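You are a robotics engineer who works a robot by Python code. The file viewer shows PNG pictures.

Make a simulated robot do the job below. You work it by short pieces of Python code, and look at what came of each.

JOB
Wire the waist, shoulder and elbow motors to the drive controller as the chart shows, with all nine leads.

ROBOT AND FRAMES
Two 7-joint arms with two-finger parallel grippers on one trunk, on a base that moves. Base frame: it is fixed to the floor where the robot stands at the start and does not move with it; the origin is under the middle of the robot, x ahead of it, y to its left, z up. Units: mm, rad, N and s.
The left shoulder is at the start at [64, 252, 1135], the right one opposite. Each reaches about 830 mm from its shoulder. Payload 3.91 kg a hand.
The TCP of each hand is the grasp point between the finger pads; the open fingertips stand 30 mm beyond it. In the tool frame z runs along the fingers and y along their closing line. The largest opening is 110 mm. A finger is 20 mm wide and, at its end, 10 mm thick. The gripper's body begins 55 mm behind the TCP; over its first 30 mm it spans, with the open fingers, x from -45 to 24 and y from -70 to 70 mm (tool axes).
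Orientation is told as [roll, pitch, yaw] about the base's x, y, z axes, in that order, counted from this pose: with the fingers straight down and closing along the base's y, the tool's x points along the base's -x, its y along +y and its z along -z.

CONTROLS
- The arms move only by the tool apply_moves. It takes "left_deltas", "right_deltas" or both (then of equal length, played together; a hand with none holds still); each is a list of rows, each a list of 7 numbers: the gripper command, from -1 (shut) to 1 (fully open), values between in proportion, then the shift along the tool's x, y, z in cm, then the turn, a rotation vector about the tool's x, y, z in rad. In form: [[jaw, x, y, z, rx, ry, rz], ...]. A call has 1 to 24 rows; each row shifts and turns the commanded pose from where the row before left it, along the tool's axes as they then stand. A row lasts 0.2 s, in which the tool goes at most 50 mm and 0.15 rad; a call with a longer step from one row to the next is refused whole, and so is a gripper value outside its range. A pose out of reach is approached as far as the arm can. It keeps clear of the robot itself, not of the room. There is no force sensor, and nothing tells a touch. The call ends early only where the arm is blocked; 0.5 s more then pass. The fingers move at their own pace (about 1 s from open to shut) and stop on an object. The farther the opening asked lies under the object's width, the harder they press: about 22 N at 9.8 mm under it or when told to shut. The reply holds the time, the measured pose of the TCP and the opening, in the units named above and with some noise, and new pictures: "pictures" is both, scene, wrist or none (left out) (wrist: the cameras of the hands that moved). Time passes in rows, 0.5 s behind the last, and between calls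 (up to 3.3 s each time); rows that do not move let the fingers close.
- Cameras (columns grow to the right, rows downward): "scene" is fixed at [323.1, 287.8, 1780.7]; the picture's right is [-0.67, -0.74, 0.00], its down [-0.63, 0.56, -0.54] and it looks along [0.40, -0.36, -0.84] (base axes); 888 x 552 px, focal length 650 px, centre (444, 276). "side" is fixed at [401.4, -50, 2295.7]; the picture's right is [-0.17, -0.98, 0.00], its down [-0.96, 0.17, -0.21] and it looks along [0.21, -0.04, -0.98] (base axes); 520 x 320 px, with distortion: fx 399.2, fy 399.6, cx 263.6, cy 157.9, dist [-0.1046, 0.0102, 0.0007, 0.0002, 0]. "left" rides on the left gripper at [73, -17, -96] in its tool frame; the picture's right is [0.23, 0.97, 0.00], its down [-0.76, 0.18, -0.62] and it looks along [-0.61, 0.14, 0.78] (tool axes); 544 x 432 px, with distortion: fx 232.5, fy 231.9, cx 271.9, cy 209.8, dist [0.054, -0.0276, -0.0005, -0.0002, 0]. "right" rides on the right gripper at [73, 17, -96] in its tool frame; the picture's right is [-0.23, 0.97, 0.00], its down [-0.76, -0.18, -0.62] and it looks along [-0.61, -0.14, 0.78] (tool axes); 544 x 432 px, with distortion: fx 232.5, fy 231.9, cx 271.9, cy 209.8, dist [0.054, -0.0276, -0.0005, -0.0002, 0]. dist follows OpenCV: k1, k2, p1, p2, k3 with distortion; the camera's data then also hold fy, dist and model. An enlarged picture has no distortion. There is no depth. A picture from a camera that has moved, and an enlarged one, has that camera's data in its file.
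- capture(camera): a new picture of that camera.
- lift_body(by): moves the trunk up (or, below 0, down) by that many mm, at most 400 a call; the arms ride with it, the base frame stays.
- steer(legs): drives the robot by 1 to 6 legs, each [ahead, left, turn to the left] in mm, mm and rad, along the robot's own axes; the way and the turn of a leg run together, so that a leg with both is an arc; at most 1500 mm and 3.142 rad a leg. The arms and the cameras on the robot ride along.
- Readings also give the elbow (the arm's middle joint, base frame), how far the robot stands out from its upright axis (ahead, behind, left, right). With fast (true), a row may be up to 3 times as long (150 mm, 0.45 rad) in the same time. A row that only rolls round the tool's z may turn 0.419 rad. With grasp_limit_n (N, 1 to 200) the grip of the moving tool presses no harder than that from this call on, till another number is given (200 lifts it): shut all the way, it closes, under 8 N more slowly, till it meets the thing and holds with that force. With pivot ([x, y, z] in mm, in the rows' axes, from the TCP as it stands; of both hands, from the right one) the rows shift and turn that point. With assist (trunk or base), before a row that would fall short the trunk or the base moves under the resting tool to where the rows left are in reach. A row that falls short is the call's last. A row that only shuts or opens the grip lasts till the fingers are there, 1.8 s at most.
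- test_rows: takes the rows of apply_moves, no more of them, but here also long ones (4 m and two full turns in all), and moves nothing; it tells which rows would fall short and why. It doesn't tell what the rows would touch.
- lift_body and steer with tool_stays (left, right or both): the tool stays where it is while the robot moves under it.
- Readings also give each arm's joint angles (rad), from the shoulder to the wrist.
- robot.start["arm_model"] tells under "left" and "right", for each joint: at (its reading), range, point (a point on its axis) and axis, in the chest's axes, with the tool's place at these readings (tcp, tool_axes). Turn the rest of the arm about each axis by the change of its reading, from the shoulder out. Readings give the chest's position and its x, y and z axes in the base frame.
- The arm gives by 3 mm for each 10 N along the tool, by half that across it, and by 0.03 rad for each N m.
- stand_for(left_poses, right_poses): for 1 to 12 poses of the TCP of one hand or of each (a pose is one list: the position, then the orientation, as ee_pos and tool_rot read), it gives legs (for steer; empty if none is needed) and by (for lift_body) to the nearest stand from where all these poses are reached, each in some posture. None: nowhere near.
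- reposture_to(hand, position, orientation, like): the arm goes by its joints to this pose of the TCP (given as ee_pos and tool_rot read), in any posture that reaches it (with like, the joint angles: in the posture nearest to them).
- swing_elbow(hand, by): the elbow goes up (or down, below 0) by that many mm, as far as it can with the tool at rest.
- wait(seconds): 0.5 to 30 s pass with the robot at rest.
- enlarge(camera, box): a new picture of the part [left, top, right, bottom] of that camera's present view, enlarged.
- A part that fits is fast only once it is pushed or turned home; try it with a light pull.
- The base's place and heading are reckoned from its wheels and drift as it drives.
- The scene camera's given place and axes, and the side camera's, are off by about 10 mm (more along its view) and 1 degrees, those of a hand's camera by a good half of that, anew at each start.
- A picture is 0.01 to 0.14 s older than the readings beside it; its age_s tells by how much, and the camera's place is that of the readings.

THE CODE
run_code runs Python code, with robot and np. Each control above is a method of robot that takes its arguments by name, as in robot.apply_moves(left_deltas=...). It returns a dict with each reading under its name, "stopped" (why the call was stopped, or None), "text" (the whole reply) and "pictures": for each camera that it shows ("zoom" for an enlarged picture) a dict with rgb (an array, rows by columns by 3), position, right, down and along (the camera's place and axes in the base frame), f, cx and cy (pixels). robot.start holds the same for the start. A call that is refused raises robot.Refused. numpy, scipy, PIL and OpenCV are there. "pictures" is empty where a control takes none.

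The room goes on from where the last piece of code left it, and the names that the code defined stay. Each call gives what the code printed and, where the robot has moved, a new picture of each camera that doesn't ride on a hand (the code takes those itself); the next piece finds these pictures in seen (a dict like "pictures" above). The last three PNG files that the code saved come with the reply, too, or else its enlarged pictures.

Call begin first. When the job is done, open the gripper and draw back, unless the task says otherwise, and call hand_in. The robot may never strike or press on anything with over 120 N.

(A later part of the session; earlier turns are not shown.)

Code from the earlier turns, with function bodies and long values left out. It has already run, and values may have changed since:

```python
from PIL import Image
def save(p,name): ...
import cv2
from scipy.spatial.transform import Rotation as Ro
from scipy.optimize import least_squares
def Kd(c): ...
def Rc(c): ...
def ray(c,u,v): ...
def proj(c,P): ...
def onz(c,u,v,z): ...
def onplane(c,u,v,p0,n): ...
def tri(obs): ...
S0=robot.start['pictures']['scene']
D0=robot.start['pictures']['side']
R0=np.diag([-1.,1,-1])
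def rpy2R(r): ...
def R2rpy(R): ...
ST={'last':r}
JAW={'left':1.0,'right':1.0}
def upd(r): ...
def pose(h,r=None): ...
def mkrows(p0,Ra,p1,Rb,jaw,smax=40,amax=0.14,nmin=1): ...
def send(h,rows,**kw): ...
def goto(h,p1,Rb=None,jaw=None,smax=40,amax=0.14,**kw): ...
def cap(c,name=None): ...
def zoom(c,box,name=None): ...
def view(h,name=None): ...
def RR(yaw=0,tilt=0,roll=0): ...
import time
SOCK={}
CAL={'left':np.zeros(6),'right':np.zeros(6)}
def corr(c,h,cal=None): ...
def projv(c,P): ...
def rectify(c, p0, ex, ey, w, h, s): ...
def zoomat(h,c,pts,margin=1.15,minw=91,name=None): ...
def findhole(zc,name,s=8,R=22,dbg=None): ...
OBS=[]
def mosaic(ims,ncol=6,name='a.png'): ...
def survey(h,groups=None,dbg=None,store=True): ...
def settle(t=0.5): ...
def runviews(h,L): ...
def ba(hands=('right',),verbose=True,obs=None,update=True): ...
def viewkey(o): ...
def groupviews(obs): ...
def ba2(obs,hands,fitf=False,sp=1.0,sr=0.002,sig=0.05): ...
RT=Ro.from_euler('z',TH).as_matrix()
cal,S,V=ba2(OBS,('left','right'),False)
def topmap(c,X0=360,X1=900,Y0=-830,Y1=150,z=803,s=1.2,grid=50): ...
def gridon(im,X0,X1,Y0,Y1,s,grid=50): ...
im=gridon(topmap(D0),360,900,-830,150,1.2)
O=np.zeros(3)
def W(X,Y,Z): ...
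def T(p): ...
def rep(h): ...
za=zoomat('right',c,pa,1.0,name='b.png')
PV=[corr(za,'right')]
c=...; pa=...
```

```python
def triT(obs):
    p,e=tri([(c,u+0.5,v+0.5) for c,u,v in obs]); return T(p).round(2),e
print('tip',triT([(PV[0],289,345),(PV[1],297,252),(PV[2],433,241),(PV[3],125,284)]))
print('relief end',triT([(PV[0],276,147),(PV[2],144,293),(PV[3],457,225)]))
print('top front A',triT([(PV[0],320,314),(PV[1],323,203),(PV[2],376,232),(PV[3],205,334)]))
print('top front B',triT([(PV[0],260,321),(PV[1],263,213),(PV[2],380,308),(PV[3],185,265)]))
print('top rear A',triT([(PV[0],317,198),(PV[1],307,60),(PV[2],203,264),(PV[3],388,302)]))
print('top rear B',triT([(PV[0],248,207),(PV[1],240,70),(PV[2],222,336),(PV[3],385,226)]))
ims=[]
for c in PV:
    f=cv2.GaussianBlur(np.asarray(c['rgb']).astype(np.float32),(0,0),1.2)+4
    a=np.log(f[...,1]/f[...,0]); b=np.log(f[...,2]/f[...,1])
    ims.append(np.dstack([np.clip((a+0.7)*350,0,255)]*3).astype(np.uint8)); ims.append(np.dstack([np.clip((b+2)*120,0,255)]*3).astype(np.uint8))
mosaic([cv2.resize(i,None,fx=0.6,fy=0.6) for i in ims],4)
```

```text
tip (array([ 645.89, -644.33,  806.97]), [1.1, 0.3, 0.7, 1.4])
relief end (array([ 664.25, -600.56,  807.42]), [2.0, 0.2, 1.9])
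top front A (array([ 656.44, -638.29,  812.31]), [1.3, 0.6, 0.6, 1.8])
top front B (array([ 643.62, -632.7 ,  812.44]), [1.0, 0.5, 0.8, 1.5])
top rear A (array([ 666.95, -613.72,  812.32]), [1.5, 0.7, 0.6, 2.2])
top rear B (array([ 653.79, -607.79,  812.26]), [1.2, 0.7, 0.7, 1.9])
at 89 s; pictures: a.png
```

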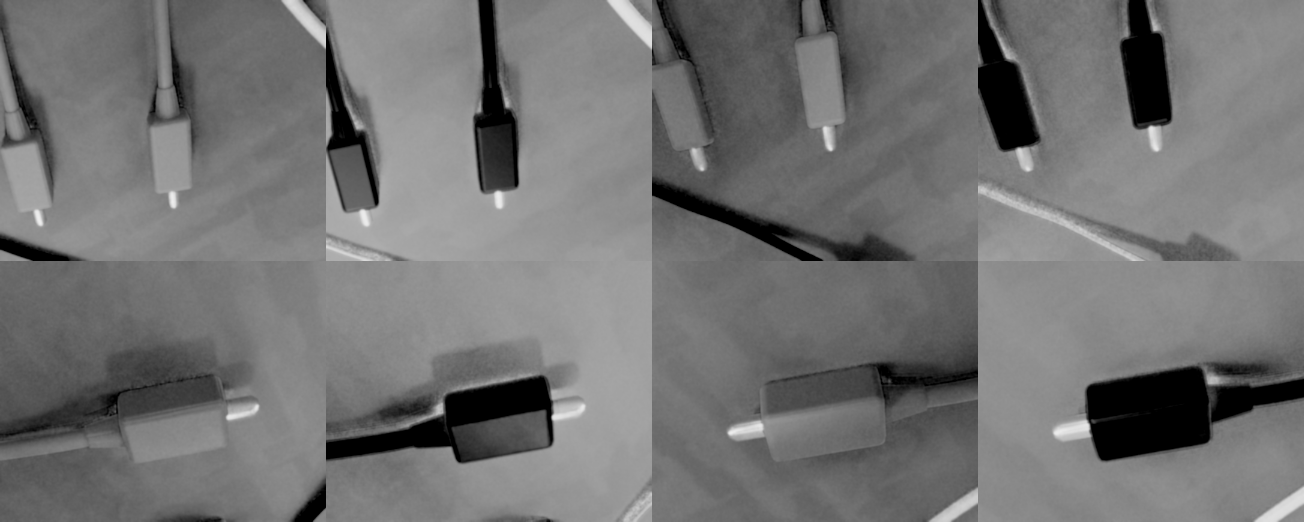

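```python
def jw(w): return float(np.clip(w/55-1,-1,1))
def grip(h,w,**kw):
    JAW[h]=jw(w); r=send(h,[[JAW[h],0,0,0,0,0,0]],**kw); return r[h+'_width']
goto('right',W(655,-623,900),RR(-1.966,0.3)); print(grip('right',30)); settle(); rep('right')
c=cap('right'); p,R=pose('right'); w=ST['last']['right_width']
pts=[p+R@[x,s*(w/2+t),zz] for s in(-1,1) for x in(-10,10) for t in (0,10) for zz in (30,0)]
z=zoomat('right',c,pts,1.15); zc=corr(z,'right')
def bright(im,g=0.6): return (255*(np.asarray(im)/255.)**g).astype(np.uint8)
def drawpts(im,uv,col=(255,0,255),sz=8):
    for u,v in np.atleast_2d(uv): cv2.drawMarker(im,(int(round(u-0.5)),int(round(v-0.5))),col,0,sz)
im=bright(z['rgb']).copy(); drawpts(im,projv(zc,pts)); Image.fromarray(im).save('a.png')
print((corr(c,'right')['position']-p)@R,(np.array(c['position'])-p)@R)
```

```text
30.5
right T [ 655.  -622.1  900.7] roll,tilt,yaw [-0.005  0.304 -1.971] w 30.5 [2.159, 0.78, -1.84, 1.819, -1.588, 1.665, -0.157] t 93.2
[ 67.299  11.798 -85.913] [ 73.288  17.252 -96.863]
at 93 s; pictures: scene, side, a.png
```

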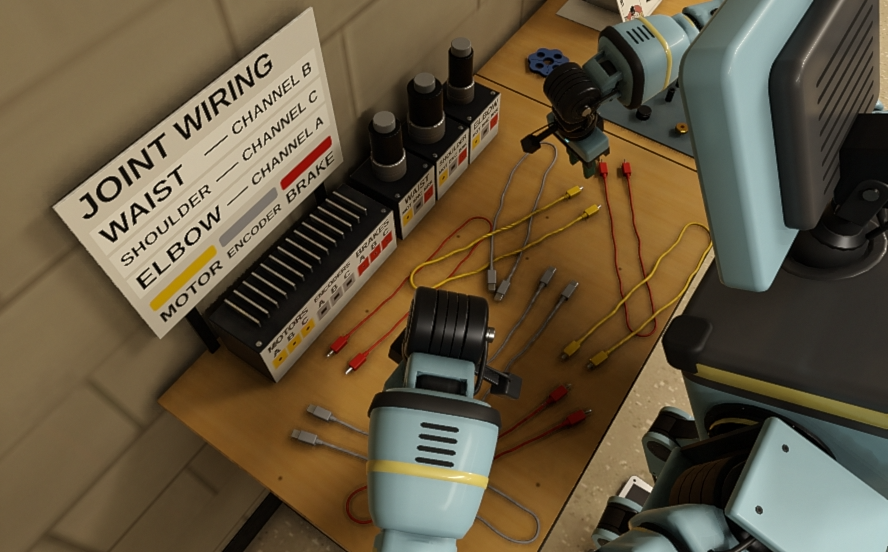

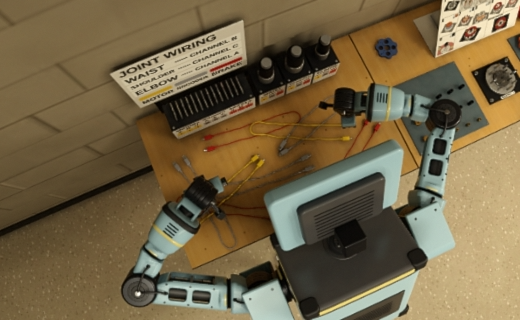

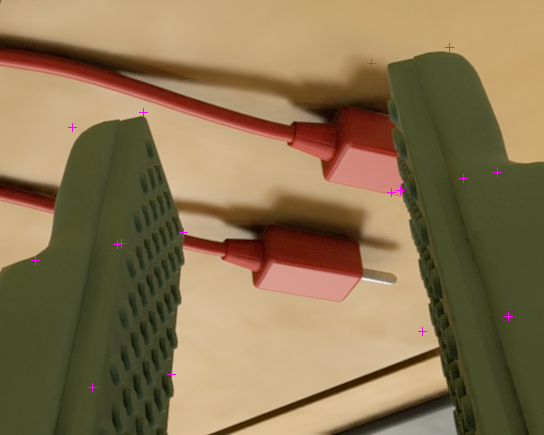

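```python
def uncorr(c,cal):
    R2=Rc(c); R=R2@Ro.from_rotvec(cal[3:]).as_matrix().T
    d=dict(c); d['position']=np.array(c['position'])-R@cal[:3]; d['right'],d['down'],d['along']=R.T; return d
PVraw=[uncorr(c,CAL['right']) for c in PV]
feat={'p1':[(289,345),(297,252),(433,241),(125,284)],'p2':[(276,147),None,(144,293),(457,225)],'p3':[(320,314),(323,203),(376,232),(205,334)],'p4':[(260,321),(263,213),(380,308),(185,265)],'p5':[(317,198),(307,60),(203,264),(388,302)],'p6':[(248,207),(240,70),(222,336),(385,226)]}
SOCK0=dict(SOCK); extra=[]
for k,c in enumerate(PVraw):
    for n,l in feat.items():
        if l[k]: extra.append(('right',n,{kk:c[kk] for kk in('position','right','down','along')},(np.array(l[k])+0.5-[c['cx'],c['cy']])/c['f']))
for n,l in feat.items(): SOCK[n]=triT([(c,*q) for c,q in zip(PV,l) if q])[0]
cal,S,V=ba2(OBS+extra,('left','right'),False,sp=0.6,sr=0.001)
for n in feat: print(n,S[n]); del SOCK[n]
print(np.c_[V[:,:3],V[:,3:]*1000].round(2)[-4:])
print(np.mean([S[n]-SOCK[n] for n in SOCK],0))
zc=corr(z,'right',cal[1]); print((zc['position']-p)@R); print(projv(zc,[p+R@[10,s*w/2,30] for s in(-1,1)]))
```

```text
rms 0.05631281190752662 0.6979263178645293 ff [ 0. -0.] cost 225.09451622482248
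[-3.496  4.187  0.153] [-0.42   0.323 -0.158]
[-4.442 -1.551 13.728] [-0.292 -0.295  0.006]
p1 [ 645.587 -644.054  808.289]
p2 [ 663.93  -601.251  808.423]
p3 [ 655.995 -638.096  813.405]
p4 [ 643.317 -632.58   813.623]
p5 [ 666.367 -613.894  813.374]
p6 [ 653.465 -608.062  813.373]
[[ 0.02  0.84  0.55  0.25  0.74  1.1 ]
 [-0.38  0.26  0.86  0.17 -0.08  1.81]
 [-1.06  0.21 -0.76 -0.64  0.81 -0.82]
 [ 2.04 -1.95 -0.64  0.36 -1.46 -2.78]]
[ 0.387 -0.384 -0.495]
[ 67.145  11.273 -85.154]
[[146.729 112.334]
 [375.752  63.979]]
at 93 s; pictures: none, as the robot has not moved
```

```python
CAL['left']=cal[0];CAL['right']=cal[1]
for n in SOCK: SOCK[n]=SOCK[n]+[0.39,-0.38,-0.5]
XF,_,ZS=SOCK['Ay']
PV=[corr(c,'right') for c in PVraw]
from scipy.spatial import ConvexHull
from scipy.ndimage import map_coordinates, gaussian_filter1d
DIM={'y':dict(L=28.,W=15.,H=13.,r=1.5,a=2.75,lp=9.5),'r':dict(L=28.,W=15.,H=13.,r=1.5,a=1.75,lp=14.),'g':dict(L=28.,W=15.,H=13.,r=1.5,pw=12.,ph=8.,lp=12.)}
def boxc(x0,x1,w,h): return np.array([[x,y,z] for x in(x0,x1) for y in(-w/2,w/2) for z in(-h/2,h/2)])
def model(d):
    r=d['r']; m={'body':(boxc(-d['L']+r,-r,d['W']-2*r,d['H']-2*r),r)}
    if 'a' in d: m['pin']=(np.array([[0,0,0],[d['lp']-d['a'],0,0.]]),d['a'])
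    else: m['pin']=(boxc(0,d['lp']-0.3,d['pw']-0.6,d['ph']-0.6),0.3)
    m['relief']=(np.array([[-d['L'],0,0],[-d['L']-30,0,0.]]),5.5)
    return m
def depth(c,P): return (P-c['position'])@Rc(c)[:,2]
def hullmask(c,P,r,grow=0):
    uv=projv(c,P); rr=r*c['f']/depth(c,P)+grow
    a=np.linspace(0,2*np.pi,24,endpoint=False)
    pts=(uv[:,None,:]+rr[:,None,None]*np.c_[np.cos(a),np.sin(a)][None]).reshape(-1,2)
    return cv2.convexHull(pts.astype(np.float32))
def samples(c,Rp,tp,d,parts=('body','pin'),step=5):
    m=model(d); out=[]
    Wd={k:(v[0]@Rp.T+tp,v[1]) for k,v in m.items()}
    hl={k:hullmask(c,*Wd[k],3) for k in Wd}
    camx=((c['position']-tp)@Rp)[0]
    for k in parts:
        P,r=Wd[k]; uv=projv(c,P); cen=uv.mean(0)
        if len(P)==2:
            e=uv[1]-uv[0]; Ln=np.linalg.norm(e); e/=Ln; n=np.array([-e[1],e[0]])
            S=[(0,1,t,s*n) for s in(1,-1) for t in np.linspace(0.05,1,max(3,int(Ln/2.5)))]
            S+=[(0,1,1.0,np.cos(a)*e+np.sin(a)*n) for a in np.linspace(-1.2,1.2,13)]
        else:
            h=ConvexHull(uv).vertices; S=[]
            for i,j in zip(h,np.roll(h,-1)):
                e=uv[j]-uv[i]; Ln=np.linalg.norm(e); e/=Ln; n=np.array([-e[1],e[0]])
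                if n@(uv[i]-cen)<0: n=-n
                S+=[(i,j,t,n) for t in np.linspace(0.06,0.94,max(1,int(Ln/(step if k=='body' else 3))))]
        for i,j,t,n in S:
            Pp=P[i]*(1-t)+P[j]*t; q=projv(c,Pp)+n*r*c['f']/depth(c,Pp)
            if not(8<q[0]<c['rgb'].shape[1]-8 and 8<q[1]<c['rgb'].shape[0]-8): continue
            ins=lambda kk: cv2.pointPolygonTest(hl[kk],(float(q[0]),float(q[1])),False)>=0
            if k=='body' and (ins('pin') and camx>-5 or ins('relief')): continue
            if k=='pin' and ins('body'): continue
            out.append((k,i,j,t,n,q))
    return out
def feats(c):
    if '_f' not in c:
        f=cv2.GaussianBlur(np.asarray(c['rgb']).astype(np.float32),(0,0),0.9)
        c['_f']=f
    return c['_f']
def edges(c,S,col,rng,mask=None):
    f=feats(c); ts=np.arange(-rng-4,rng+4.01,0.5); res=[]
    for k,i,j,t,n,q in S:
        if mask is not None and mask(k,q): continue
        tg=np.array([-n[1],n[0]])
        pts=q[None,None]+ts[:,None,None]*n+np.array([-1.5,0,1.5])[None,:,None]*tg-0.5
        v=np.stack([map_coordinates(f[...,ch],[pts[...,1],pts[...,0]],order=1,mode='nearest').mean(1) for ch in range(3)],1)+4
        l=np.log(v)
        if k=='pin':
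            F=np.c_[l[:,1]-l[:,0],l[:,2]-l[:,1],l.mean(1)*0.35]
            g=np.linalg.norm(gaussian_filter1d(F,1.5,axis=0,order=1),axis=1)
        else:
            if col=='y': F=np.c_[(l[:,1]-l[:,0])*1.0,l[:,2]-l[:,1],l.mean(1)*0.3]
            elif col=='r': F=np.c_[(l[:,1]-l[:,0])*1.5,(l[:,2]-l[:,1])*0.5,l.mean(1)*0.3]
            else: F=np.c_[(l[:,1]-l[:,0])*1.5,l[:,2]-l[:,1],l.mean(1)*0.3]
            g=np.linalg.norm(gaussian_filter1d(F,1.5,axis=0,order=1),axis=1)
        w=g*np.exp(-0.5*(ts/(rng*0.9))**2); w[:8]=0;w[-8:]=0
        m=int(np.argmax(w))
        if g[m]<0.012 or m<8 or m>len(ts)-9: continue
        a=v[max(m-7,0):m-4].mean(0); b=v[m+5:m+8].mean(0); dd=b-a
        s=ts[m]
        if np.linalg.norm(dd)>12:
            al=(v[m-5:m+6]-a)@dd/(dd@dd)
            s2=ts[m-5]-0.25+0.5*np.sum(1-np.clip(al,0,1)); s=s2
        res.append((k,i,j,t,n,q+n*s,min(1,g[m]/0.04)))
    return res
def fitplug(cs,Rp,tp,col,rngs=(14,8,5,3,3),free=(),pri=(20,20,20,0.3,0.3,0.3),camfree=0,masks=None,parts=('body','pin'),d=None,wp=1.0):
    d=dict(d or DIM[col]); Ri,ti=Rp.copy(),tp.copy(); nc=len(cs)
    x=np.r_[np.zeros(6),[d[k] for k in free],np.zeros(3*nc if camfree else 0)]; xi=x.copy()
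    def un(x):
        dd=dict(d); dd.update(zip(free,x[6:6+len(free)]))
        cc=cs if not camfree else [dict(c,position=c['position']+x[6+len(free)+3*i:][:3]) for i,c in enumerate(cs)]
        return Ri@Ro.from_rotvec(x[3:6]).as_matrix(),ti+Ri@x[:3],dd,cc
    for c in cs: feats(c)
    for rng in rngs:
        Rp,tp,dd,cc=un(x)
        E=[edges(c,samples(c,Rp,tp,dd,parts),col,rng,masks[i] if masks else None) for i,c in enumerate(cc)]
        EA=[]
        for e in E:
            EA.append({k:tuple(np.array([s[m] for s in e if s[0]==k]) for m in range(1,7)) for k in parts if any(s[0]==k for s in e)})
        def res(x,raw=False):
            Rp,tp,dd,cc=un(x); m=model(dd); o=[]
            for c,ea in zip(cc,EA):
                for k,(i,j,t,n,q,w) in ea.items():
                    P=m[k][0]@Rp.T+tp; Pp=P[i]*(1-t)[:,None]+P[j]*t[:,None]
                    o.append((np.sum((projv(c,Pp)-q)*n,1)+m[k][1]*c['f']/depth(c,Pp))*(1 if raw else w*(wp if k=='pin' else 1)))
            o=np.concatenate(o)
            if raw: return o
            sc=max(0.7,rng/5); o=np.sign(o)*sc*np.sqrt(np.log1p((o/sc)**2))
            return np.r_[o,x[:6]/np.array(pri)*2,(x[6:6+len(free)]-xi[6:6+len(free)])*0.3,(x[6+len(free):]/camfree*2 if camfree else [])]
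        s=least_squares(res,x,x_scale='jac',max_nfev=30); x=s.x
    Rp,tp,dd,cc=un(x); e=res(x,True)
    return dict(R=Rp,t=tp,d=dd,cs=cc,E=E,med=float(np.median(np.abs(e))),inl=float(np.mean(np.abs(e)<1.5)),n=len(e),x=x)
def overlay(c,Rp,tp,d,E=None,g=0.65,up=1):
    im=bright(c['rgb'],g).copy()
    if up>1: im=cv2.resize(im,None,fx=up,fy=up,interpolation=cv2.INTER_CUBIC)
    for s in samples(c,Rp,tp,d,step=7):
        q=s[5]*up-0.5; cv2.circle(im,(int(round(q[0]*16)),int(round(q[1]*16))),12,(0,255,255) if s[0]=='body' else (255,0,255),-1,cv2.LINE_AA,4)
    return im
def Rplug(yaw,pitch=0,roll=0): return RT@Ro.from_euler('ZYX',[yaw,pitch,roll]).as_matrix()
def plugang(R): return Ro.from_matrix(RT.T@R).as_euler('ZYX')
t=time.time()
F=fitplug(PV,Rplug(-1.966),W(649.6,-635.6,807),'y',rngs=(25,18,12,8,5,3,3),free=('L','W','H','r','a','lp'),camfree=1.5)
print(time.time()-t,T(F['t']),plugang(F['R']),F['d'],F['med'],F['inl'],F['x'][-12:])
mosaic([overlay(c,F['R'],F['t'],F['d']) for c in F['cs']],2)
```

```text
6.942424774169922 [ 649.679 -635.58   807.546] [-1.961 -0.015  0.031] {'L': np.float64(27.47410026917591), 'W': np.float64(14.475946852655799), 'H': np.float64(10.913442706124298), 'r': np.float64(0.15721770464442023), 'a': np.float64(2.035862117368613), 'lp': np.float64(9.047269144142486)} 0.34137774714990066 0.903420523138833 [-0.231  0.951 -0.167 -0.139  0.208 -0.116 -0.039 -0.326 -0.4    0.408 -0.833  0.68 ]
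at 93 s; pictures: a.png
```

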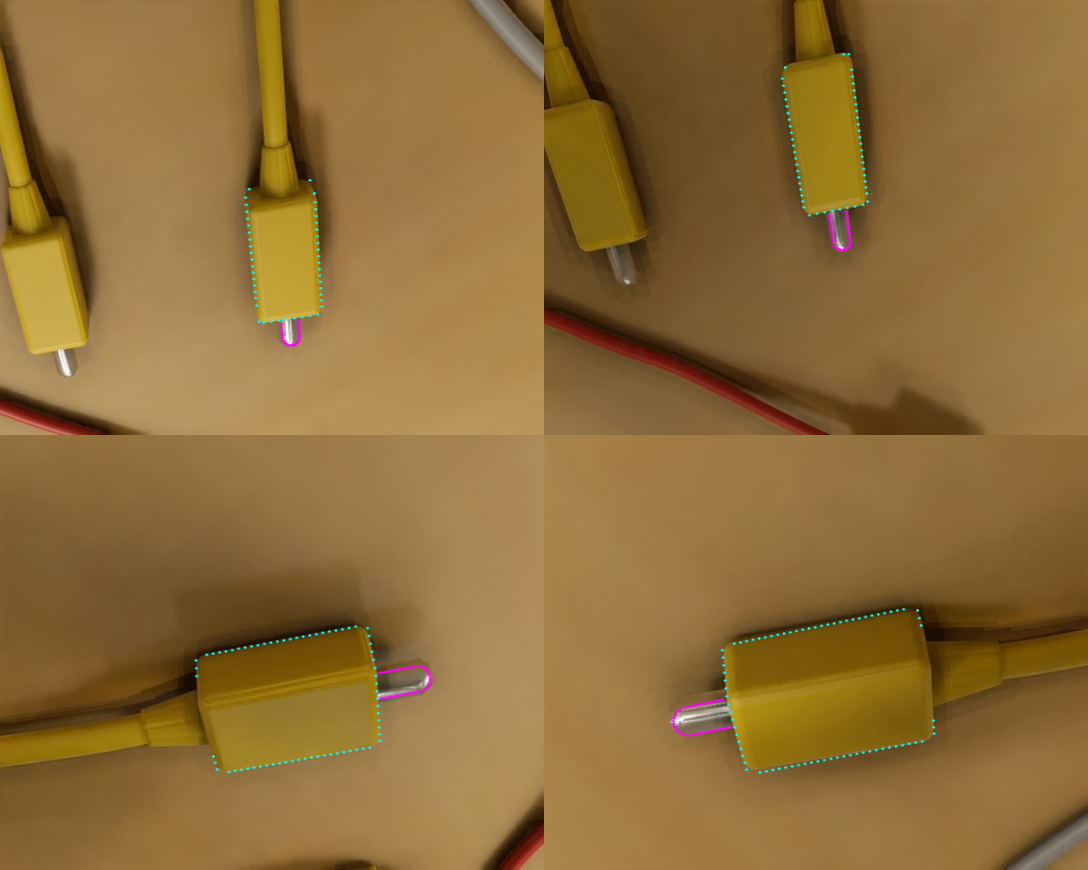

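```python
DIM['y'].update(r=1.2,H=12,a=2.1,lp=9.)
F=fitplug(PV,F['R'],F['t'],'y',rngs=(6,4,3,3),free=('L','W','H','a','lp'),camfree=1.5)
print(T(F['t']),plugang(F['R']),{k:round(float(v),2) for k,v in F['d'].items()},F['med'],F['inl'])
DIM['y']={k:float(v) for k,v in F['d'].items()}
TILT=0.3
def grasp_pose(Rp,tp,col,tilt=None,back=14.,dz=None,yawoff=0):
    tilt=TILT if tilt is None else tilt
    yaw=plugang(Rp)[0]; R=RR(yaw+yawoff,tilt)
    dz=(-DIM[col]['H']/2+1.6+10*abs(np.sin(tilt))) if dz is None else dz
    tip=tp+Rp@[-back,0,0]+[0,0,dz]
    return tip-R@[0,0,30],R
pg,Rg=grasp_pose(F['R'],F['t'],'y')
goto('right',pg+[0,0,25],Rg); print(T(pg+[0,0,25])); rep('right')
for i in range(2): send('right',[[JAW['right'],0,0,0,0,0,0]]); rep('right')
for i in range(3): goto('right',pg+[0,0,25],Rg); rep('right')
for d in (0.05,0.05,-0.05,-0.05): send('right',[[JAW['right'],0,d,0,0,0,0]]); rep('right')
```

```text
[ 649.728 -635.71   807.501] [-1.961 -0.019  0.03 ] {'L': 27.67, 'W': 14.56, 'H': 12.38, 'r': 1.2, 'a': 2.04, 'lp': 8.94} 0.3231051136770926 0.9090909090909091
[ 658.418 -614.563  859.262]
right T [ 658.5 -613.4  858.8] roll,tilt,yaw [ 0.001  0.296 -1.964] w 30.5 [2.065, 0.738, -1.876, 1.768, -1.658, 1.576, -0.15] t 94.2
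right T [ 658.6 -613.4  859. ] roll,tilt,yaw [ 0.001  0.296 -1.964] w 30.5 [2.065, 0.738, -1.876, 1.77, -1.658, 1.576, -0.15] t 94.5
right T [ 658.6 -613.4  859.1] roll,tilt,yaw [ 0.001  0.296 -1.964] w 30.5 [2.065, 0.738, -1.876, 1.77, -1.658, 1.576, -0.15] t 94.8
right T [ 659.8 -615.6  859.9] roll,tilt,yaw [ 0.008  0.302 -1.956] w 30.5 [2.068, 0.74, -1.88, 1.777, -1.669, 1.578, -0.152] t 95.2
right T [ 656.7 -613.6  859.2] roll,tilt,yaw [-0.006  0.303 -1.962] w 30.5 [2.063, 0.737, -1.878, 1.772, -1.656, 1.581, -0.148] t 95.7
right T [ 659.1 -616.5  858. ] roll,tilt,yaw [ 0.     0.296 -1.963] w 30.5 [2.063, 0.742, -1.876, 1.77, -1.662, 1.574, -0.152] t 96.2
right T [ 659.6 -615.   859.7] roll,tilt,yaw [ 0.     0.296 -1.961] w 30.5 [2.063, 0.742, -1.874, 1.768, -1.662, 1.576, -0.155] t 96.9
right T [ 660.1 -614.9  859.5] roll,tilt,yaw [ 0.     0.296 -1.961] w 30.5 [2.063, 0.74, -1.874, 1.766, -1.662, 1.576, -0.155] t 97.5
right T [ 659.9 -615.   859.4] roll,tilt,yaw [ 0.     0.296 -1.961] w 30.5 [2.063, 0.74, -1.874, 1.766, -1.662, 1.576, -0.155] t 97.7
right T [ 659.9 -615.   859.5] roll,tilt,yaw [ 0.     0.296 -1.961] w 30.5 [2.063, 0.74, -1.874, 1.766, -1.662, 1.576, -0.155] t 98.0
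at 98 s; pictures: scene, side
```

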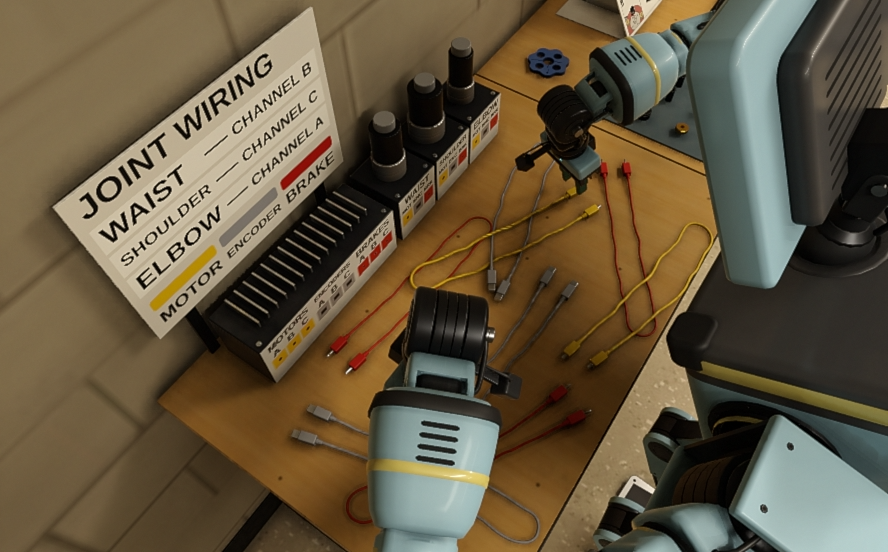

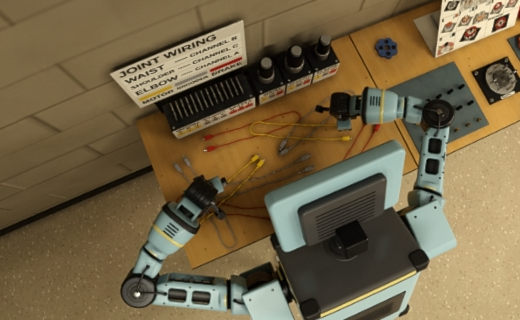

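```python
def plugpts(Rp,tp,m=6): return [tp+Rp@[x,y,z] for x in(-28-m,14+m) for y in(-8-m,8+m) for z in(-6,6)]
c=cap('right'); zb=zoomat('right',c,plugpts(F['R'],F['t']),1.0,name='a.png'); zc=corr(zb,'right')
F1=fitplug([zc],F['R'],F['t'],'y',rngs=(20,12,6,3,3),pri=(5,5,5,0.02,0.02,0.1))
print(T(F1['t']),plugang(F1['R']),F1['med'],F1['inl'])
Image.fromarray(overlay(zc,F1['R'],F1['t'],F1['d'])).save('a.png')
def meas():
    settle(1.0); p,R=pose('right')
    z=corr(zoomat('right',cap('right'),plugpts(F['R'],F['t']),1.0),'right')
    f=fitplug([z],F1['R'],F1['t'],'y',rngs=(14,7,3,3),pri=(5,5,5,0.002,0.002,0.002))
    return T(p),(f['t']-F1['t'])@RT,plugang(R)
seq=[(0,0,0)]+[(0.5,0,0)]*4+[(-0.5,0,0)]*4+[(0,0,0.5)]*3+[(0,0,-0.5)]*3
acc=np.zeros(3);p00=None
for d in seq:
    R=pose('right')[1]; dl=R.T@RT@np.array(d)/10; acc+=d
    r=send('right',[[JAW['right'],*dl,0,0,0]]); pr=T(pose('right')[0])
    p,e,a=meas()
    if p00 is None: p00=p
    print(acc,'read0',(pr-p00).round(1),'read',(p-p00).round(1),'true',(p-p00-e).round(2),a.round(3))
```

```text
[ 650.5   -636.03   806.614] [-1.973 -0.01   0.021] 0.33533444038502225 0.9666666666666667
[0. 0. 0.] read0 [0. 0. 0.] read [0. 0. 0.] true [ 0.08  0.11 -0.04] [1.181 0.296 3.142]
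[0.5 0.  0. ] read0 [0. 0. 0.] read [0. 0. 0.] true [-0.15 -0.29 -0.41] [1.181 0.296 3.142]
[1. 0. 0.] read0 [ 0.3  0.4 -0.7] read [ 0.3  0.4 -0.7] true [ 0.9  -0.21 -0.71] [1.181 0.296 3.142]
[1.5 0.  0. ] read0 [ 0.3  0.4 -0.7] read [ 0.3  0.3 -0.7] true [ 0.86 -0.39 -0.82] [1.181 0.296 3.142]
[2. 0. 0.] read0 [ 0.9 -0.1 -1.3] read [ 0.8 -0.3 -1.3] true [1.83 0.99 1.28] [1.181 0.296 3.142]
[1.5 0.  0. ] read0 [ 0.8 -0.3 -1.3] read [ 0.8 -0.2 -1.3] true [2.47 2.03 2.33] [1.181 0.296 3.142]
[1. 0. 0.] read0 [ 0.6 -0.2 -1.1] read [ 0.7 -0.3 -1.1] true [ 1.24 -0.39 -0.92] [1.181 0.296 3.142]
[0.5 0.  0. ] read0 [-0.1  0.4 -0.3] read [-0.2  0.6 -0.4] true [-0.01 -0.39 -1.84] [1.181 0.296 3.142]
[0. 0. 0.] read0 [-0.9 -0.6  0.3] read [-0.9 -0.6  0.3] true [-1.11 -0.7   1.19] [1.181 0.296 3.142]
[0.  0.  0.5] read0 [-0.9 -0.6  0.3] read [ 0.4 -0.1 -0.3] true [-0.02  0.1  -0.34] [1.181 0.296 3.142]
[0. 0. 1.] read0 [ 0.4 -0.1 -0.3] read [ 0.4 -0.1 -0.3] true [-0.03  0.06 -0.39] [1.181 0.296 3.142]
[0.  0.  1.5] read0 [ 0.4 -0.1 -0.3] read [ 0.4 -0.1 -0.3] true [-0.02  0.08 -0.38] [1.181 0.296 3.142]
[0. 0. 1.] read0 [ 0.4 -0.1 -0.3] read [ 0.4 -0.1 -0.3] true [-0.03  0.05 -0.4 ] [1.181 0.296 3.142]
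[0.  0.  0.5] read0 [ 0.4 -0.1 -0.3] read [ 0.4 -0.1 -0.3] true [-0.04  0.06 -0.39] [1.181 0.296 3.142]
[0. 0. 0.] read0 [ 1.2 -0.3 -0.4] read [ 1.2 -0.2 -0.4] true [ 5.89 10.82 11.32] [1.181 0.296 3.142]
at 119 s; pictures: scene, side, a.png
```

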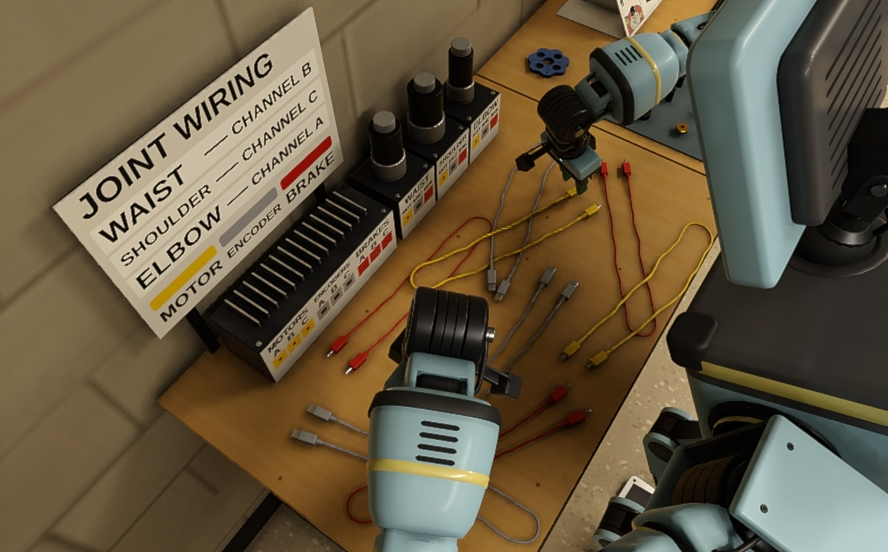

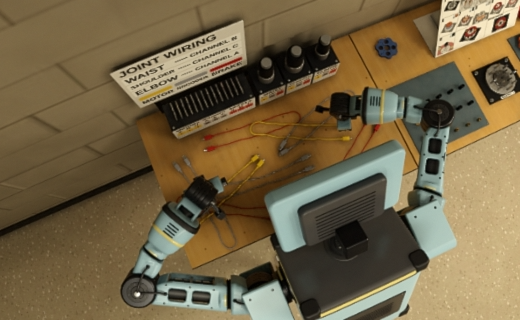

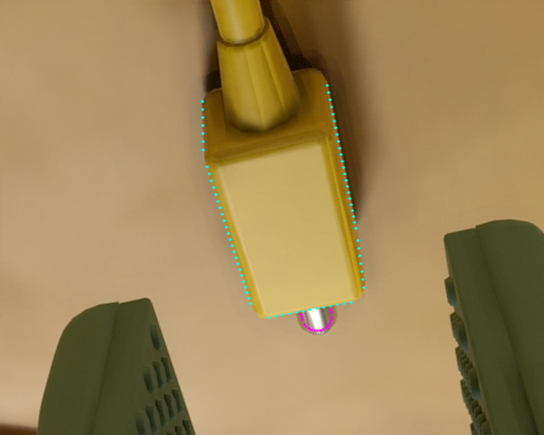

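```python
def edges(c,S,col,rng,mask=None):
    f=feats(c); ts=np.arange(-rng-4,rng+4.01,0.5); res=[]
    for k,i,j,t,n,q in S:
        if mask is not None and mask(k,q): continue
        tg=np.array([-n[1],n[0]])
        pts=q[None,None]+ts[:,None,None]*n+np.array([-1.5,0,1.5])[None,:,None]*tg-0.5
        v=np.stack([map_coordinates(f[...,ch],[pts[...,1],pts[...,0]],order=1,mode='nearest').mean(1) for ch in range(3)],1)+4
        l=np.log(v)
        if k=='pin': Fv=np.c_[(l[:,1]-l[:,0])*1.5,l[:,2]-l[:,1],l.mean(1)*0.25]
        elif col=='y': Fv=np.c_[(l[:,1]-l[:,0])*1.5,l[:,2]-l[:,1],l.mean(1)*0.2]
        elif col=='r': Fv=np.c_[(l[:,1]-l[:,0])*1.5,(l[:,2]-l[:,1])*0.5,l.mean(1)*0.2]
        else: Fv=np.c_[(l[:,1]-l[:,0])*1.5,l[:,2]-l[:,1],l.mean(1)*0.2]
        g=np.linalg.norm(gaussian_filter1d(Fv,1.5,axis=0,order=1),axis=1)
        w=g*np.exp(-0.5*(ts/(rng*1.2))**2); w[:8]=0;w[-8:]=0
        pk=[m for m in range(8,len(ts)-8) if g[m]>=g[m-1] and g[m]>g[m+1] and w[m]>0.45*w.max() and g[m]>0.01]
        if not pk: continue
        m=pk[-1]
        a=v[max(m-7,0):m-4].mean(0); b=v[m+5:m+8].mean(0); dd=b-a
        s=ts[m]
        if np.linalg.norm(dd)>12 and k=='body':
            al=(v[m-5:m+6]-a)@dd/(dd@dd)
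            s=ts[m-5]-0.25+0.5*np.sum(1-np.clip(al,0,1))
        res.append((k,i,j,t,n,q+n*s,min(1,g[m]/0.03)))
    return res
F=fitplug(PV+[zc],F['R'],F['t'],'y',rngs=(12,8,6,4,3,3),free=('L','W','H','a','lp'),camfree=1.5)
print(T(F['t']),plugang(F['R']),{k:round(float(v),2) for k,v in F['d'].items()},F['med'],F['inl'])
DIM['y']={k:float(v) for k,v in F['d'].items()}
def lookplug(h,Rp,tp,col,name='a.png',rngs=(25,16,10,6,4,3),pri=(8,8,1.0,0.03,0.03,0.2),m=6):
    c=cap(h); zc=corr(zoomat(h,c,plugpts(Rp,tp,m),1.0),h)
    f=fitplug([zc],Rp,tp,col,rngs=rngs,pri=pri)
    print('plug',T(f['t']).round(1),plugang(f['R']),round(f['med'],2),round(f['inl'],2),f['n'])
    if name: Image.fromarray(overlay(zc,f['R'],f['t'],f['d'])).save(name)
    return f
F1=lookplug('right',F['R'],F['t'],'y','a.png')
pg,Rg=grasp_pose(F1['R'],F1['t'],'y')
goto('right',pg+[0,0,8],Rg,smax=15); settle(); rep('right')
F1=lookplug('right',F1['R'],F1['t'],'y','b.png')
print(T(grasp_pose(F1['R'],F1['t'],'y')[0]))
```

```text
[ 649.837 -635.911  806.913] [-1.972  0.013  0.026] {'L': 27.63, 'W': 14.77, 'H': 11.95, 'r': 1.2, 'a': 2.82, 'lp': 9.38} 0.3148976946495168 0.9009174311926605
plug [ 652.4 -636.8  806.7] [-1.976  0.018  0.013] 0.21 0.97 117
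right T [ 659.6 -615.2  843.6] roll,tilt,yaw [ 0.003  0.298 -1.978] w 30.5 [2.032, 0.733, -1.883, 1.752, -1.686, 1.553, -0.138] t 120.1
plug [ 651.2 -635.3  807.2] [-1.975  0.027  0.011] 0.17 0.97 118
[ 660.22  -614.328  834.814]
at 120 s; pictures: scene, side, a.png, b.png
```

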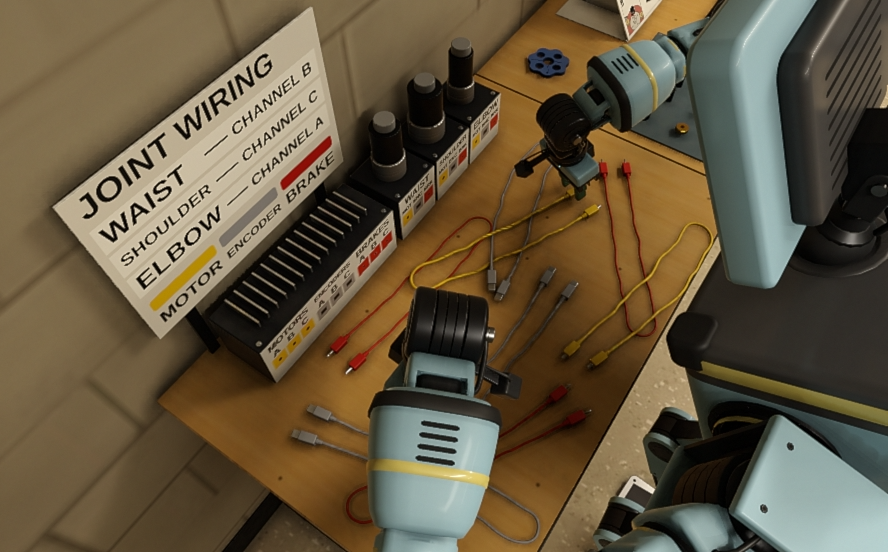

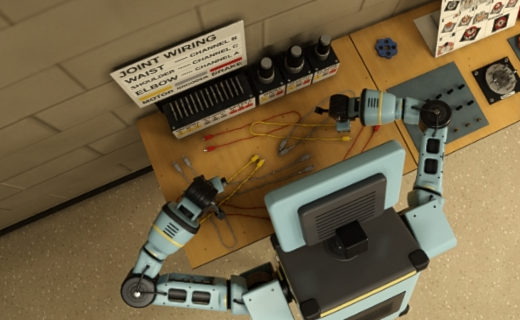

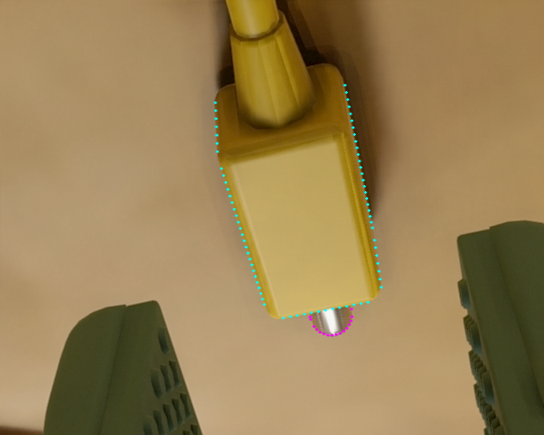

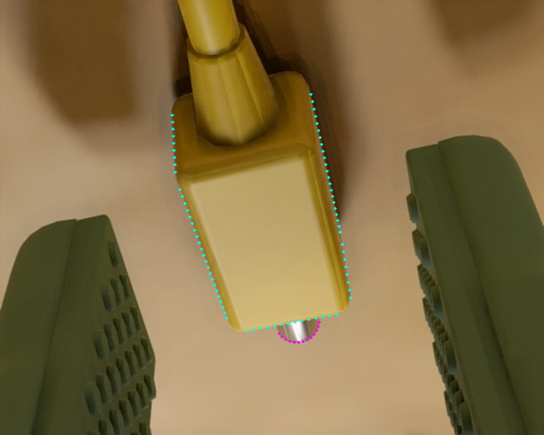

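```python
pg,Rg=grasp_pose(F1['R'],F1['t'],'y')
goto('right',pg,Rg,smax=5); settle(); rep('right')
print(grip('right',0)); settle(); rep('right')
F2=lookplug('right',F1['R'],F1['t'],'y','a.png')
p,R=pose('right'); INH={'right':(R.T@F2['R'],R.T@(F2['t']-p))}; print(INH['right'][1])
goto('right',p+[0,0,60],smax=15); settle(); rep('right')
p,R=pose('right')
F3=lookplug('right',R@INH['right'][0],p+R@INH['right'][1],'y','b.png',pri=(3,3,3,0.1,0.1,0.1))
print(R.T@(F3['t']-p))
```

```text
right T [ 659.7 -614.6  834.1] roll,tilt,yaw [-0.001  0.307 -1.977] w 30.5 [2.014, 0.719, -1.888, 1.733, -1.693, 1.546, -0.14] t 121.3
13.8
right T [ 659.7 -614.7  834.1] roll,tilt,yaw [-0.001  0.307 -1.977] w 13.8 [2.014, 0.719, -1.888, 1.733, -1.693, 1.546, -0.14] t 122.6
plug [ 649.9 -633.5  807.8] [-2.029  0.024  0.007] 0.75 0.73 112
[-12.227  -1.594  31.493]
right T [ 662.6 -615.4  893.8] roll,tilt,yaw [-0.001  0.307 -1.977] w 13.8 [2.1, 0.745, -1.84, 1.775, -1.618, 1.642, -0.152] t 124.4
plug [ 650.7 -633.5  868.8] [-2.031  0.034  0.003] 0.62 0.79 107
[-12.758  -3.749  30.29 ]
at 124 s; pictures: scene, side, a.png, b.png
```

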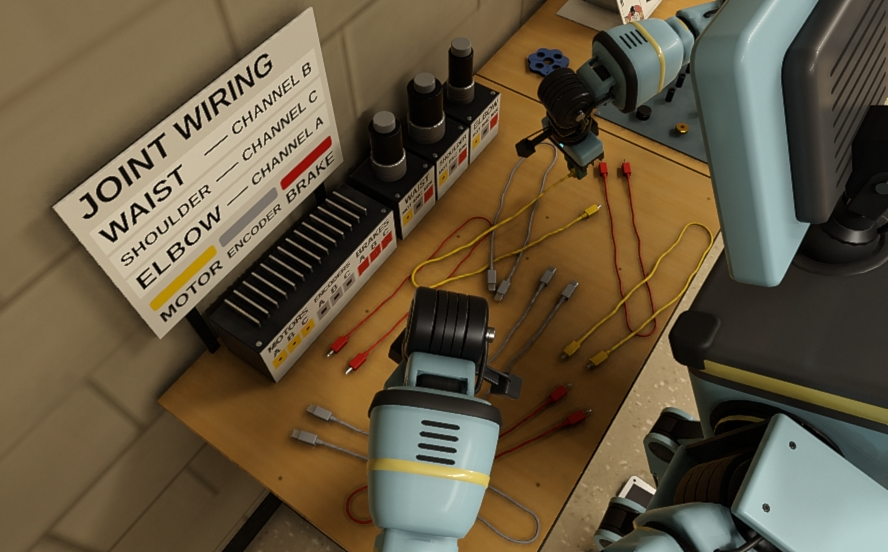

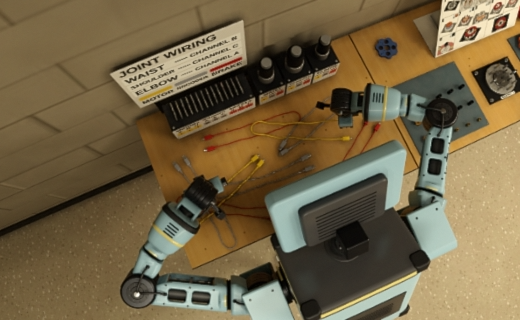

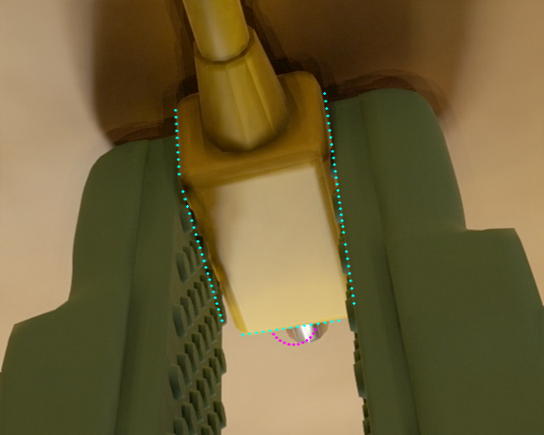

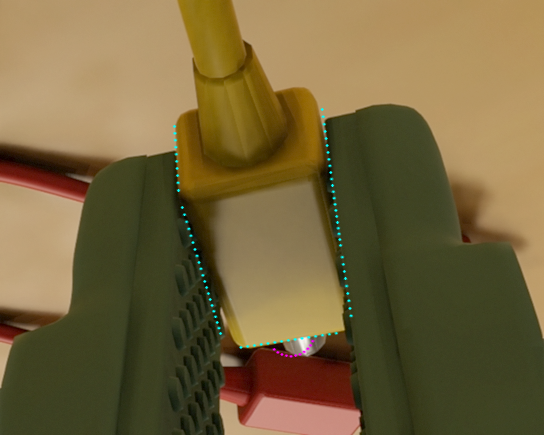

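```python
def camtool(h):
    r=settle(); c=cap(h); p,R=pose(h); return (np.array(c['position'])-p)@R, Ro.from_matrix(R.T@Rc(c)).as_rotvec()
for f in (F2,F3): print(T(f['cs'][0]['position']))
for i in range(2): print(camtool('right'),camtool('left'))
goto('right',W(720,-600,900),RR(-1.0,TILT),smax=25); print(camtool('right'))
goto('right',W(790,-596,885),RR(0,TILT),smax=25); print(camtool('right')); rep('right')
c=cap('right','a.png')
```

```text
[ 704.09  -537.141  892.912]
[ 705.067 -537.283  953.729]
(array([ 72.509,  14.069, -95.595]), array([-0.478, -0.605,  1.723])) (array([ 72.995, -17.506, -96.803]), array([-0.568, -0.449,  1.286]))
(array([ 72.509,  14.069, -95.595]), array([-0.478, -0.605,  1.723])) (array([ 72.995, -17.506, -96.803]), array([-0.568, -0.449,  1.287]))
(array([ 72.06 ,  17.083, -95.631]), array([-0.476, -0.604,  1.722]))
(array([ 72.179,  17.123, -96.83 ]), array([-0.478, -0.603,  1.724]))
right T [ 790.  -595.9  884. ] roll,tilt,yaw [ 0.002  0.297 -0.003] w 13.8 [2.093, 0.71, -1.859, 1.543, -1.759, 1.121, -2.25] t 131.3
at 131 s; pictures: scene, side, a.png
```

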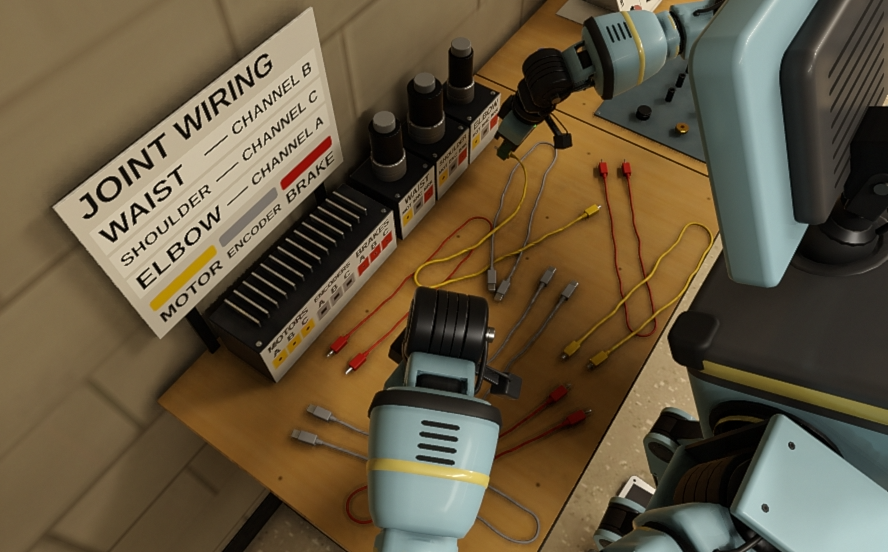

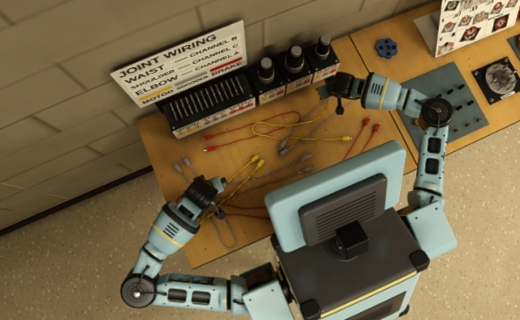

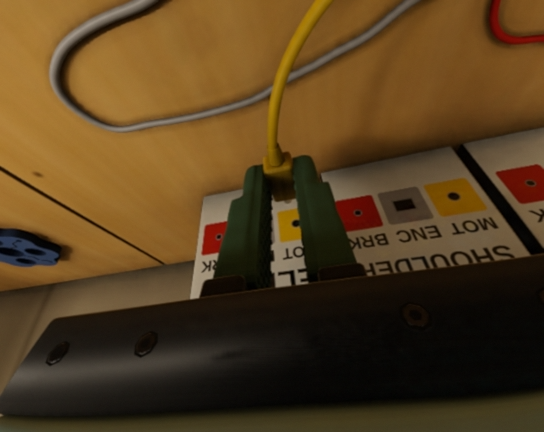

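```python
USED=set()
def holes_in(z,h,names=None,R=16):
    zc=corr(z,h); out={}
    for n in (names or SOCK):
        if n in USED: continue
        P=W(*SOCK[n])
        if depth(zc,P)<30: continue
        q=projv(zc,P)
        if not(15<q[0]<z['rgb'].shape[1]-15 and 15<q[1]<z['rgb'].shape[0]-15): continue
        f=findhole2(zc,n,R=R)
        if f is not None: out[n]=(projv(zc,f[0])-[z['cx'],z['cy']])/z['f']
    return out
HS={'y':(7.0,7.0),'r':(4.7,4.6),'g':(13.0,9.0)}
def findhole2(zc,name,s=10,R=16,dbg=None):
    im,P=rectify(zc,W(*SOCK[name]),-RT[:,1],np.array([0,0,-1.]),2*R,2*R,s)
    col=name[1]; f=im.astype(float); ch=cv2.GaussianBlur(f[...,0],(0,0),1.0); best=None
    hw,hh=HS[col]
    for thr in (12,16,22,30,40,50,60,75):
        n,lab,st,ce=cv2.connectedComponentsWithStats((ch<thr).astype(np.uint8))
        for i in range(1,n):
            x,y,w,h=st[i,:4]
            if not(0.7*hw<w/s<1.3*hw and 0.7*hh<h/s<1.3*hh) or st[i,4]/(w*h)<0.68: continue
            if x<2*s or y<2*s or x+w>im.shape[1]-2*s or y+h>im.shape[0]-2*s: continue
            m=(lab==i).astype(np.uint8)
            dl=lambda k: cv2.dilate(m,cv2.getStructuringElement(2,(int(2*k*s)+1,)*2))>0
            ring=dl(2.2)&~dl(1.4); cr=np.median(f[ring],0)+1e-3
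            g,b=cr[1]/cr[0],cr[2]/cr[0]
            kind='r' if g<0.45 else ('y' if b<0.3 else 'g')
            if kind!=col or g>1.0: continue
            inner=np.median(ch[m>0]); rim=np.median(ch[dl(0.7)&~dl(0.35)]); 
            if rim<inner*1.5+4: continue
            m2=((ch<(inner+rim)/2)&dl(0.8)).astype(np.uint8)
            n2,l2,s2,c2=cv2.connectedComponentsWithStats(m2); k=1+np.argmax(s2[1:,4])
            if abs(s2[k,2]/s-hw)>0.7 or abs(s2[k,3]/s-hh)>0.7 or s2[k,4]/(s2[k,2]*s2[k,3])<(0.9 if col=='g' else 0.72): continue
            cx,cy=c2[k]; d=np.hypot(cx-R*s,cy-R*s)
            if best is None or d<best[0]-2: best=(d,cx,cy,s2[k,2]/s,s2[k,3]/s)
    if best is None: return None
    return P[0,0]+best[1]/s*(-RT[:,1])+best[2]/s*np.array([0,0,-1.]),best[3:]
def regdelta(c,h,H,sp=1.0,sr=0.0015):
    cc=corr(c,h); R=Rc(cc); p=cc['position']; ns=list(H); P=np.array([W(*SOCK[n]) for n in ns]); xy=np.array([H[n] for n in ns])
    def res(x,raw=False):
        Q=(P-p-x[:3])@(Ro.from_rotvec(x[3:]).as_matrix()@R); e=((Q[:,:2]/Q[:,2:]-xy)*Q[:,2:]).ravel()
        return e if raw else np.r_[e/0.05,x[:3]/sp,x[3:]/sr]
    s=least_squares(res,np.zeros(6),loss='soft_l1',f_scale=3,x_scale='jac')
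    return s.x,np.abs(res(s.x,True)).max()
def applyreg(z,h,x):
    zc=corr(z,h); R=Ro.from_rotvec(x[3:]).as_matrix()@Rc(zc)
    zc['position']=zc['position']+x[:3]; zc['right'],zc['down'],zc['along']=R.T; return zc
def sockpts(ns,m=12): return [W(*(SOCK[n]+[0,dy,dz])) for n in ns for dy in(-m,m) for dz in(-m,m)]
c=cap('right'); z=zoomat('right',c,sockpts(['Ey','Sy']),1.0)
print([ (n,findhole2(corr(z,'right'),n)) for n in ('Ey','Sr','Sg','Sy')])
def truepos(h,ns):
    c=cap(h); z=zoomat(h,c,sockpts(ns),1.0); H=holes_in(z,h); x,e=regdelta(z,h,H); zc=applyreg(z,h,x)
    return T(zc['position']+Rc(zc)@[0,0,150]),len(H),e
seq=[(0,0,0)]+[(0,0.3,0)]*4+[(0,-0.3,0)]*4+[(0,0,0.3)]*4+[(0,0,-0.3)]*4+[(2,0,0)]*4
acc=np.zeros(3);p00=None
for d in seq:
    R=RR(0,TILT); dl=R.T@RT@np.array(d)/10; acc+=d
    r=send('right',[[JAW['right'],*dl,0,0,0]]); settle()
    p,n,e=truepos('right',['Ey','Sy'])
    if p00 is None: p00=p; r00=T(pose('right')[0])
    print(acc,'true',(p-p00).round(2),'read',(T(pose('right')[0])-r00).round(1),n,round(e,2))
mosaic([bright(z['rgb'])])
```

```text
[('Ey', None), ('Sr', (array([ 970.11 , -324.114,  850.357]), (np.float64(4.3), np.float64(4.1)))), ('Sg', (array([ 962.181, -292.087,  850.401]), (np.float64(12.8), np.float64(8.9)))), ('Sy', (array([ 954.258, -260.088,  850.375]), (np.float64(6.5), np.float64(6.4))))]
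[0. 0. 0.] true [0. 0. 0.] read [0. 0. 0.] 3 0.02
[0.  0.3 0. ] true [ 0.01 -0.03 -0.02] read [0. 0. 0.] 3 0.03
[0.  0.6 0. ] true [-0.02 -0.06 -0.01] read [-0.  -0.1  0. ] 3 0.02
[0.  0.9 0. ] true [-0.63  0.83 -0.07] read [-0.2  0.7  1. ] 3 0.02
[0.  1.2 0. ] true [-0.61  0.84 -0.08] read [-0.2  0.8  1. ] 3 0.02
[0.  0.9 0. ] true [-0.63  0.8  -0.07] read [-0.2  0.7  1. ] 3 0.02
[0.  0.6 0. ] true [-0.64  0.79 -0.08] read [-0.2  0.7  1. ] 3 0.02
[0.  0.3 0. ] true [-0.03 -0.04 -0.18] read [-0.1  0.7  0.8] 3 0.02
[ 0. -0.  0.] true [-0.05 -0.06 -0.15] read [-0.2  0.6  0.8] 3 0.02
[ 0.  -0.   0.3] true [-0.01 -0.07 -0.16] read [-0.1  0.7  0.8] 3 0.07
[ 0.  -0.   0.6] true [-0.03 -0.01 -0.14] read [-0.1  0.7  0.8] 3 0.01
[ 0.  -0.   0.9] true [0.11 0.01 0.72] read [-1.   0.7  1.4] 3 0.02
[ 0.  -0.   1.2] true [ 0.11 -0.05  0.67] read [-1.   0.7  1.3] 3 0.03
[ 0.  -0.   0.9] true [ 0.1  -0.01  0.67] read [-1.   0.7  1.3] 3 0.02
[ 0.  -0.   0.6] true [0.12 0.03 0.68] read [-1.   0.7  1.4] 3 0.02
[ 0.  -0.   0.3] true [-0.01  0.02 -0.32] read [-0.1  0.2  0.2] 3 0.05
[ 0. -0. -0.] true [ 0.04  0.05 -0.24] read [-0.1  0.3  0.3] 3 0.02
[ 2. -0. -0.] true [ 0.6  -0.52  0.31] read [ 1.8 -0.2  0.6] 4 0.25
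[ 4. -0. -0.] true [ 3.18  0.09 -0.45] read [3.1 0.3 0.2] 3 0.03
[ 6. -0. -0.] true [ 5.85 -0.4  -0.48] read [ 6.9 -0.5  0.1] 3 0.03
[ 8. -0. -0.] true [ 7.25 -0.68 -0.6 ] read [ 8.3 -0.2  0.4] 3 0.03
at 150 s; pictures: scene, side, a.png
```

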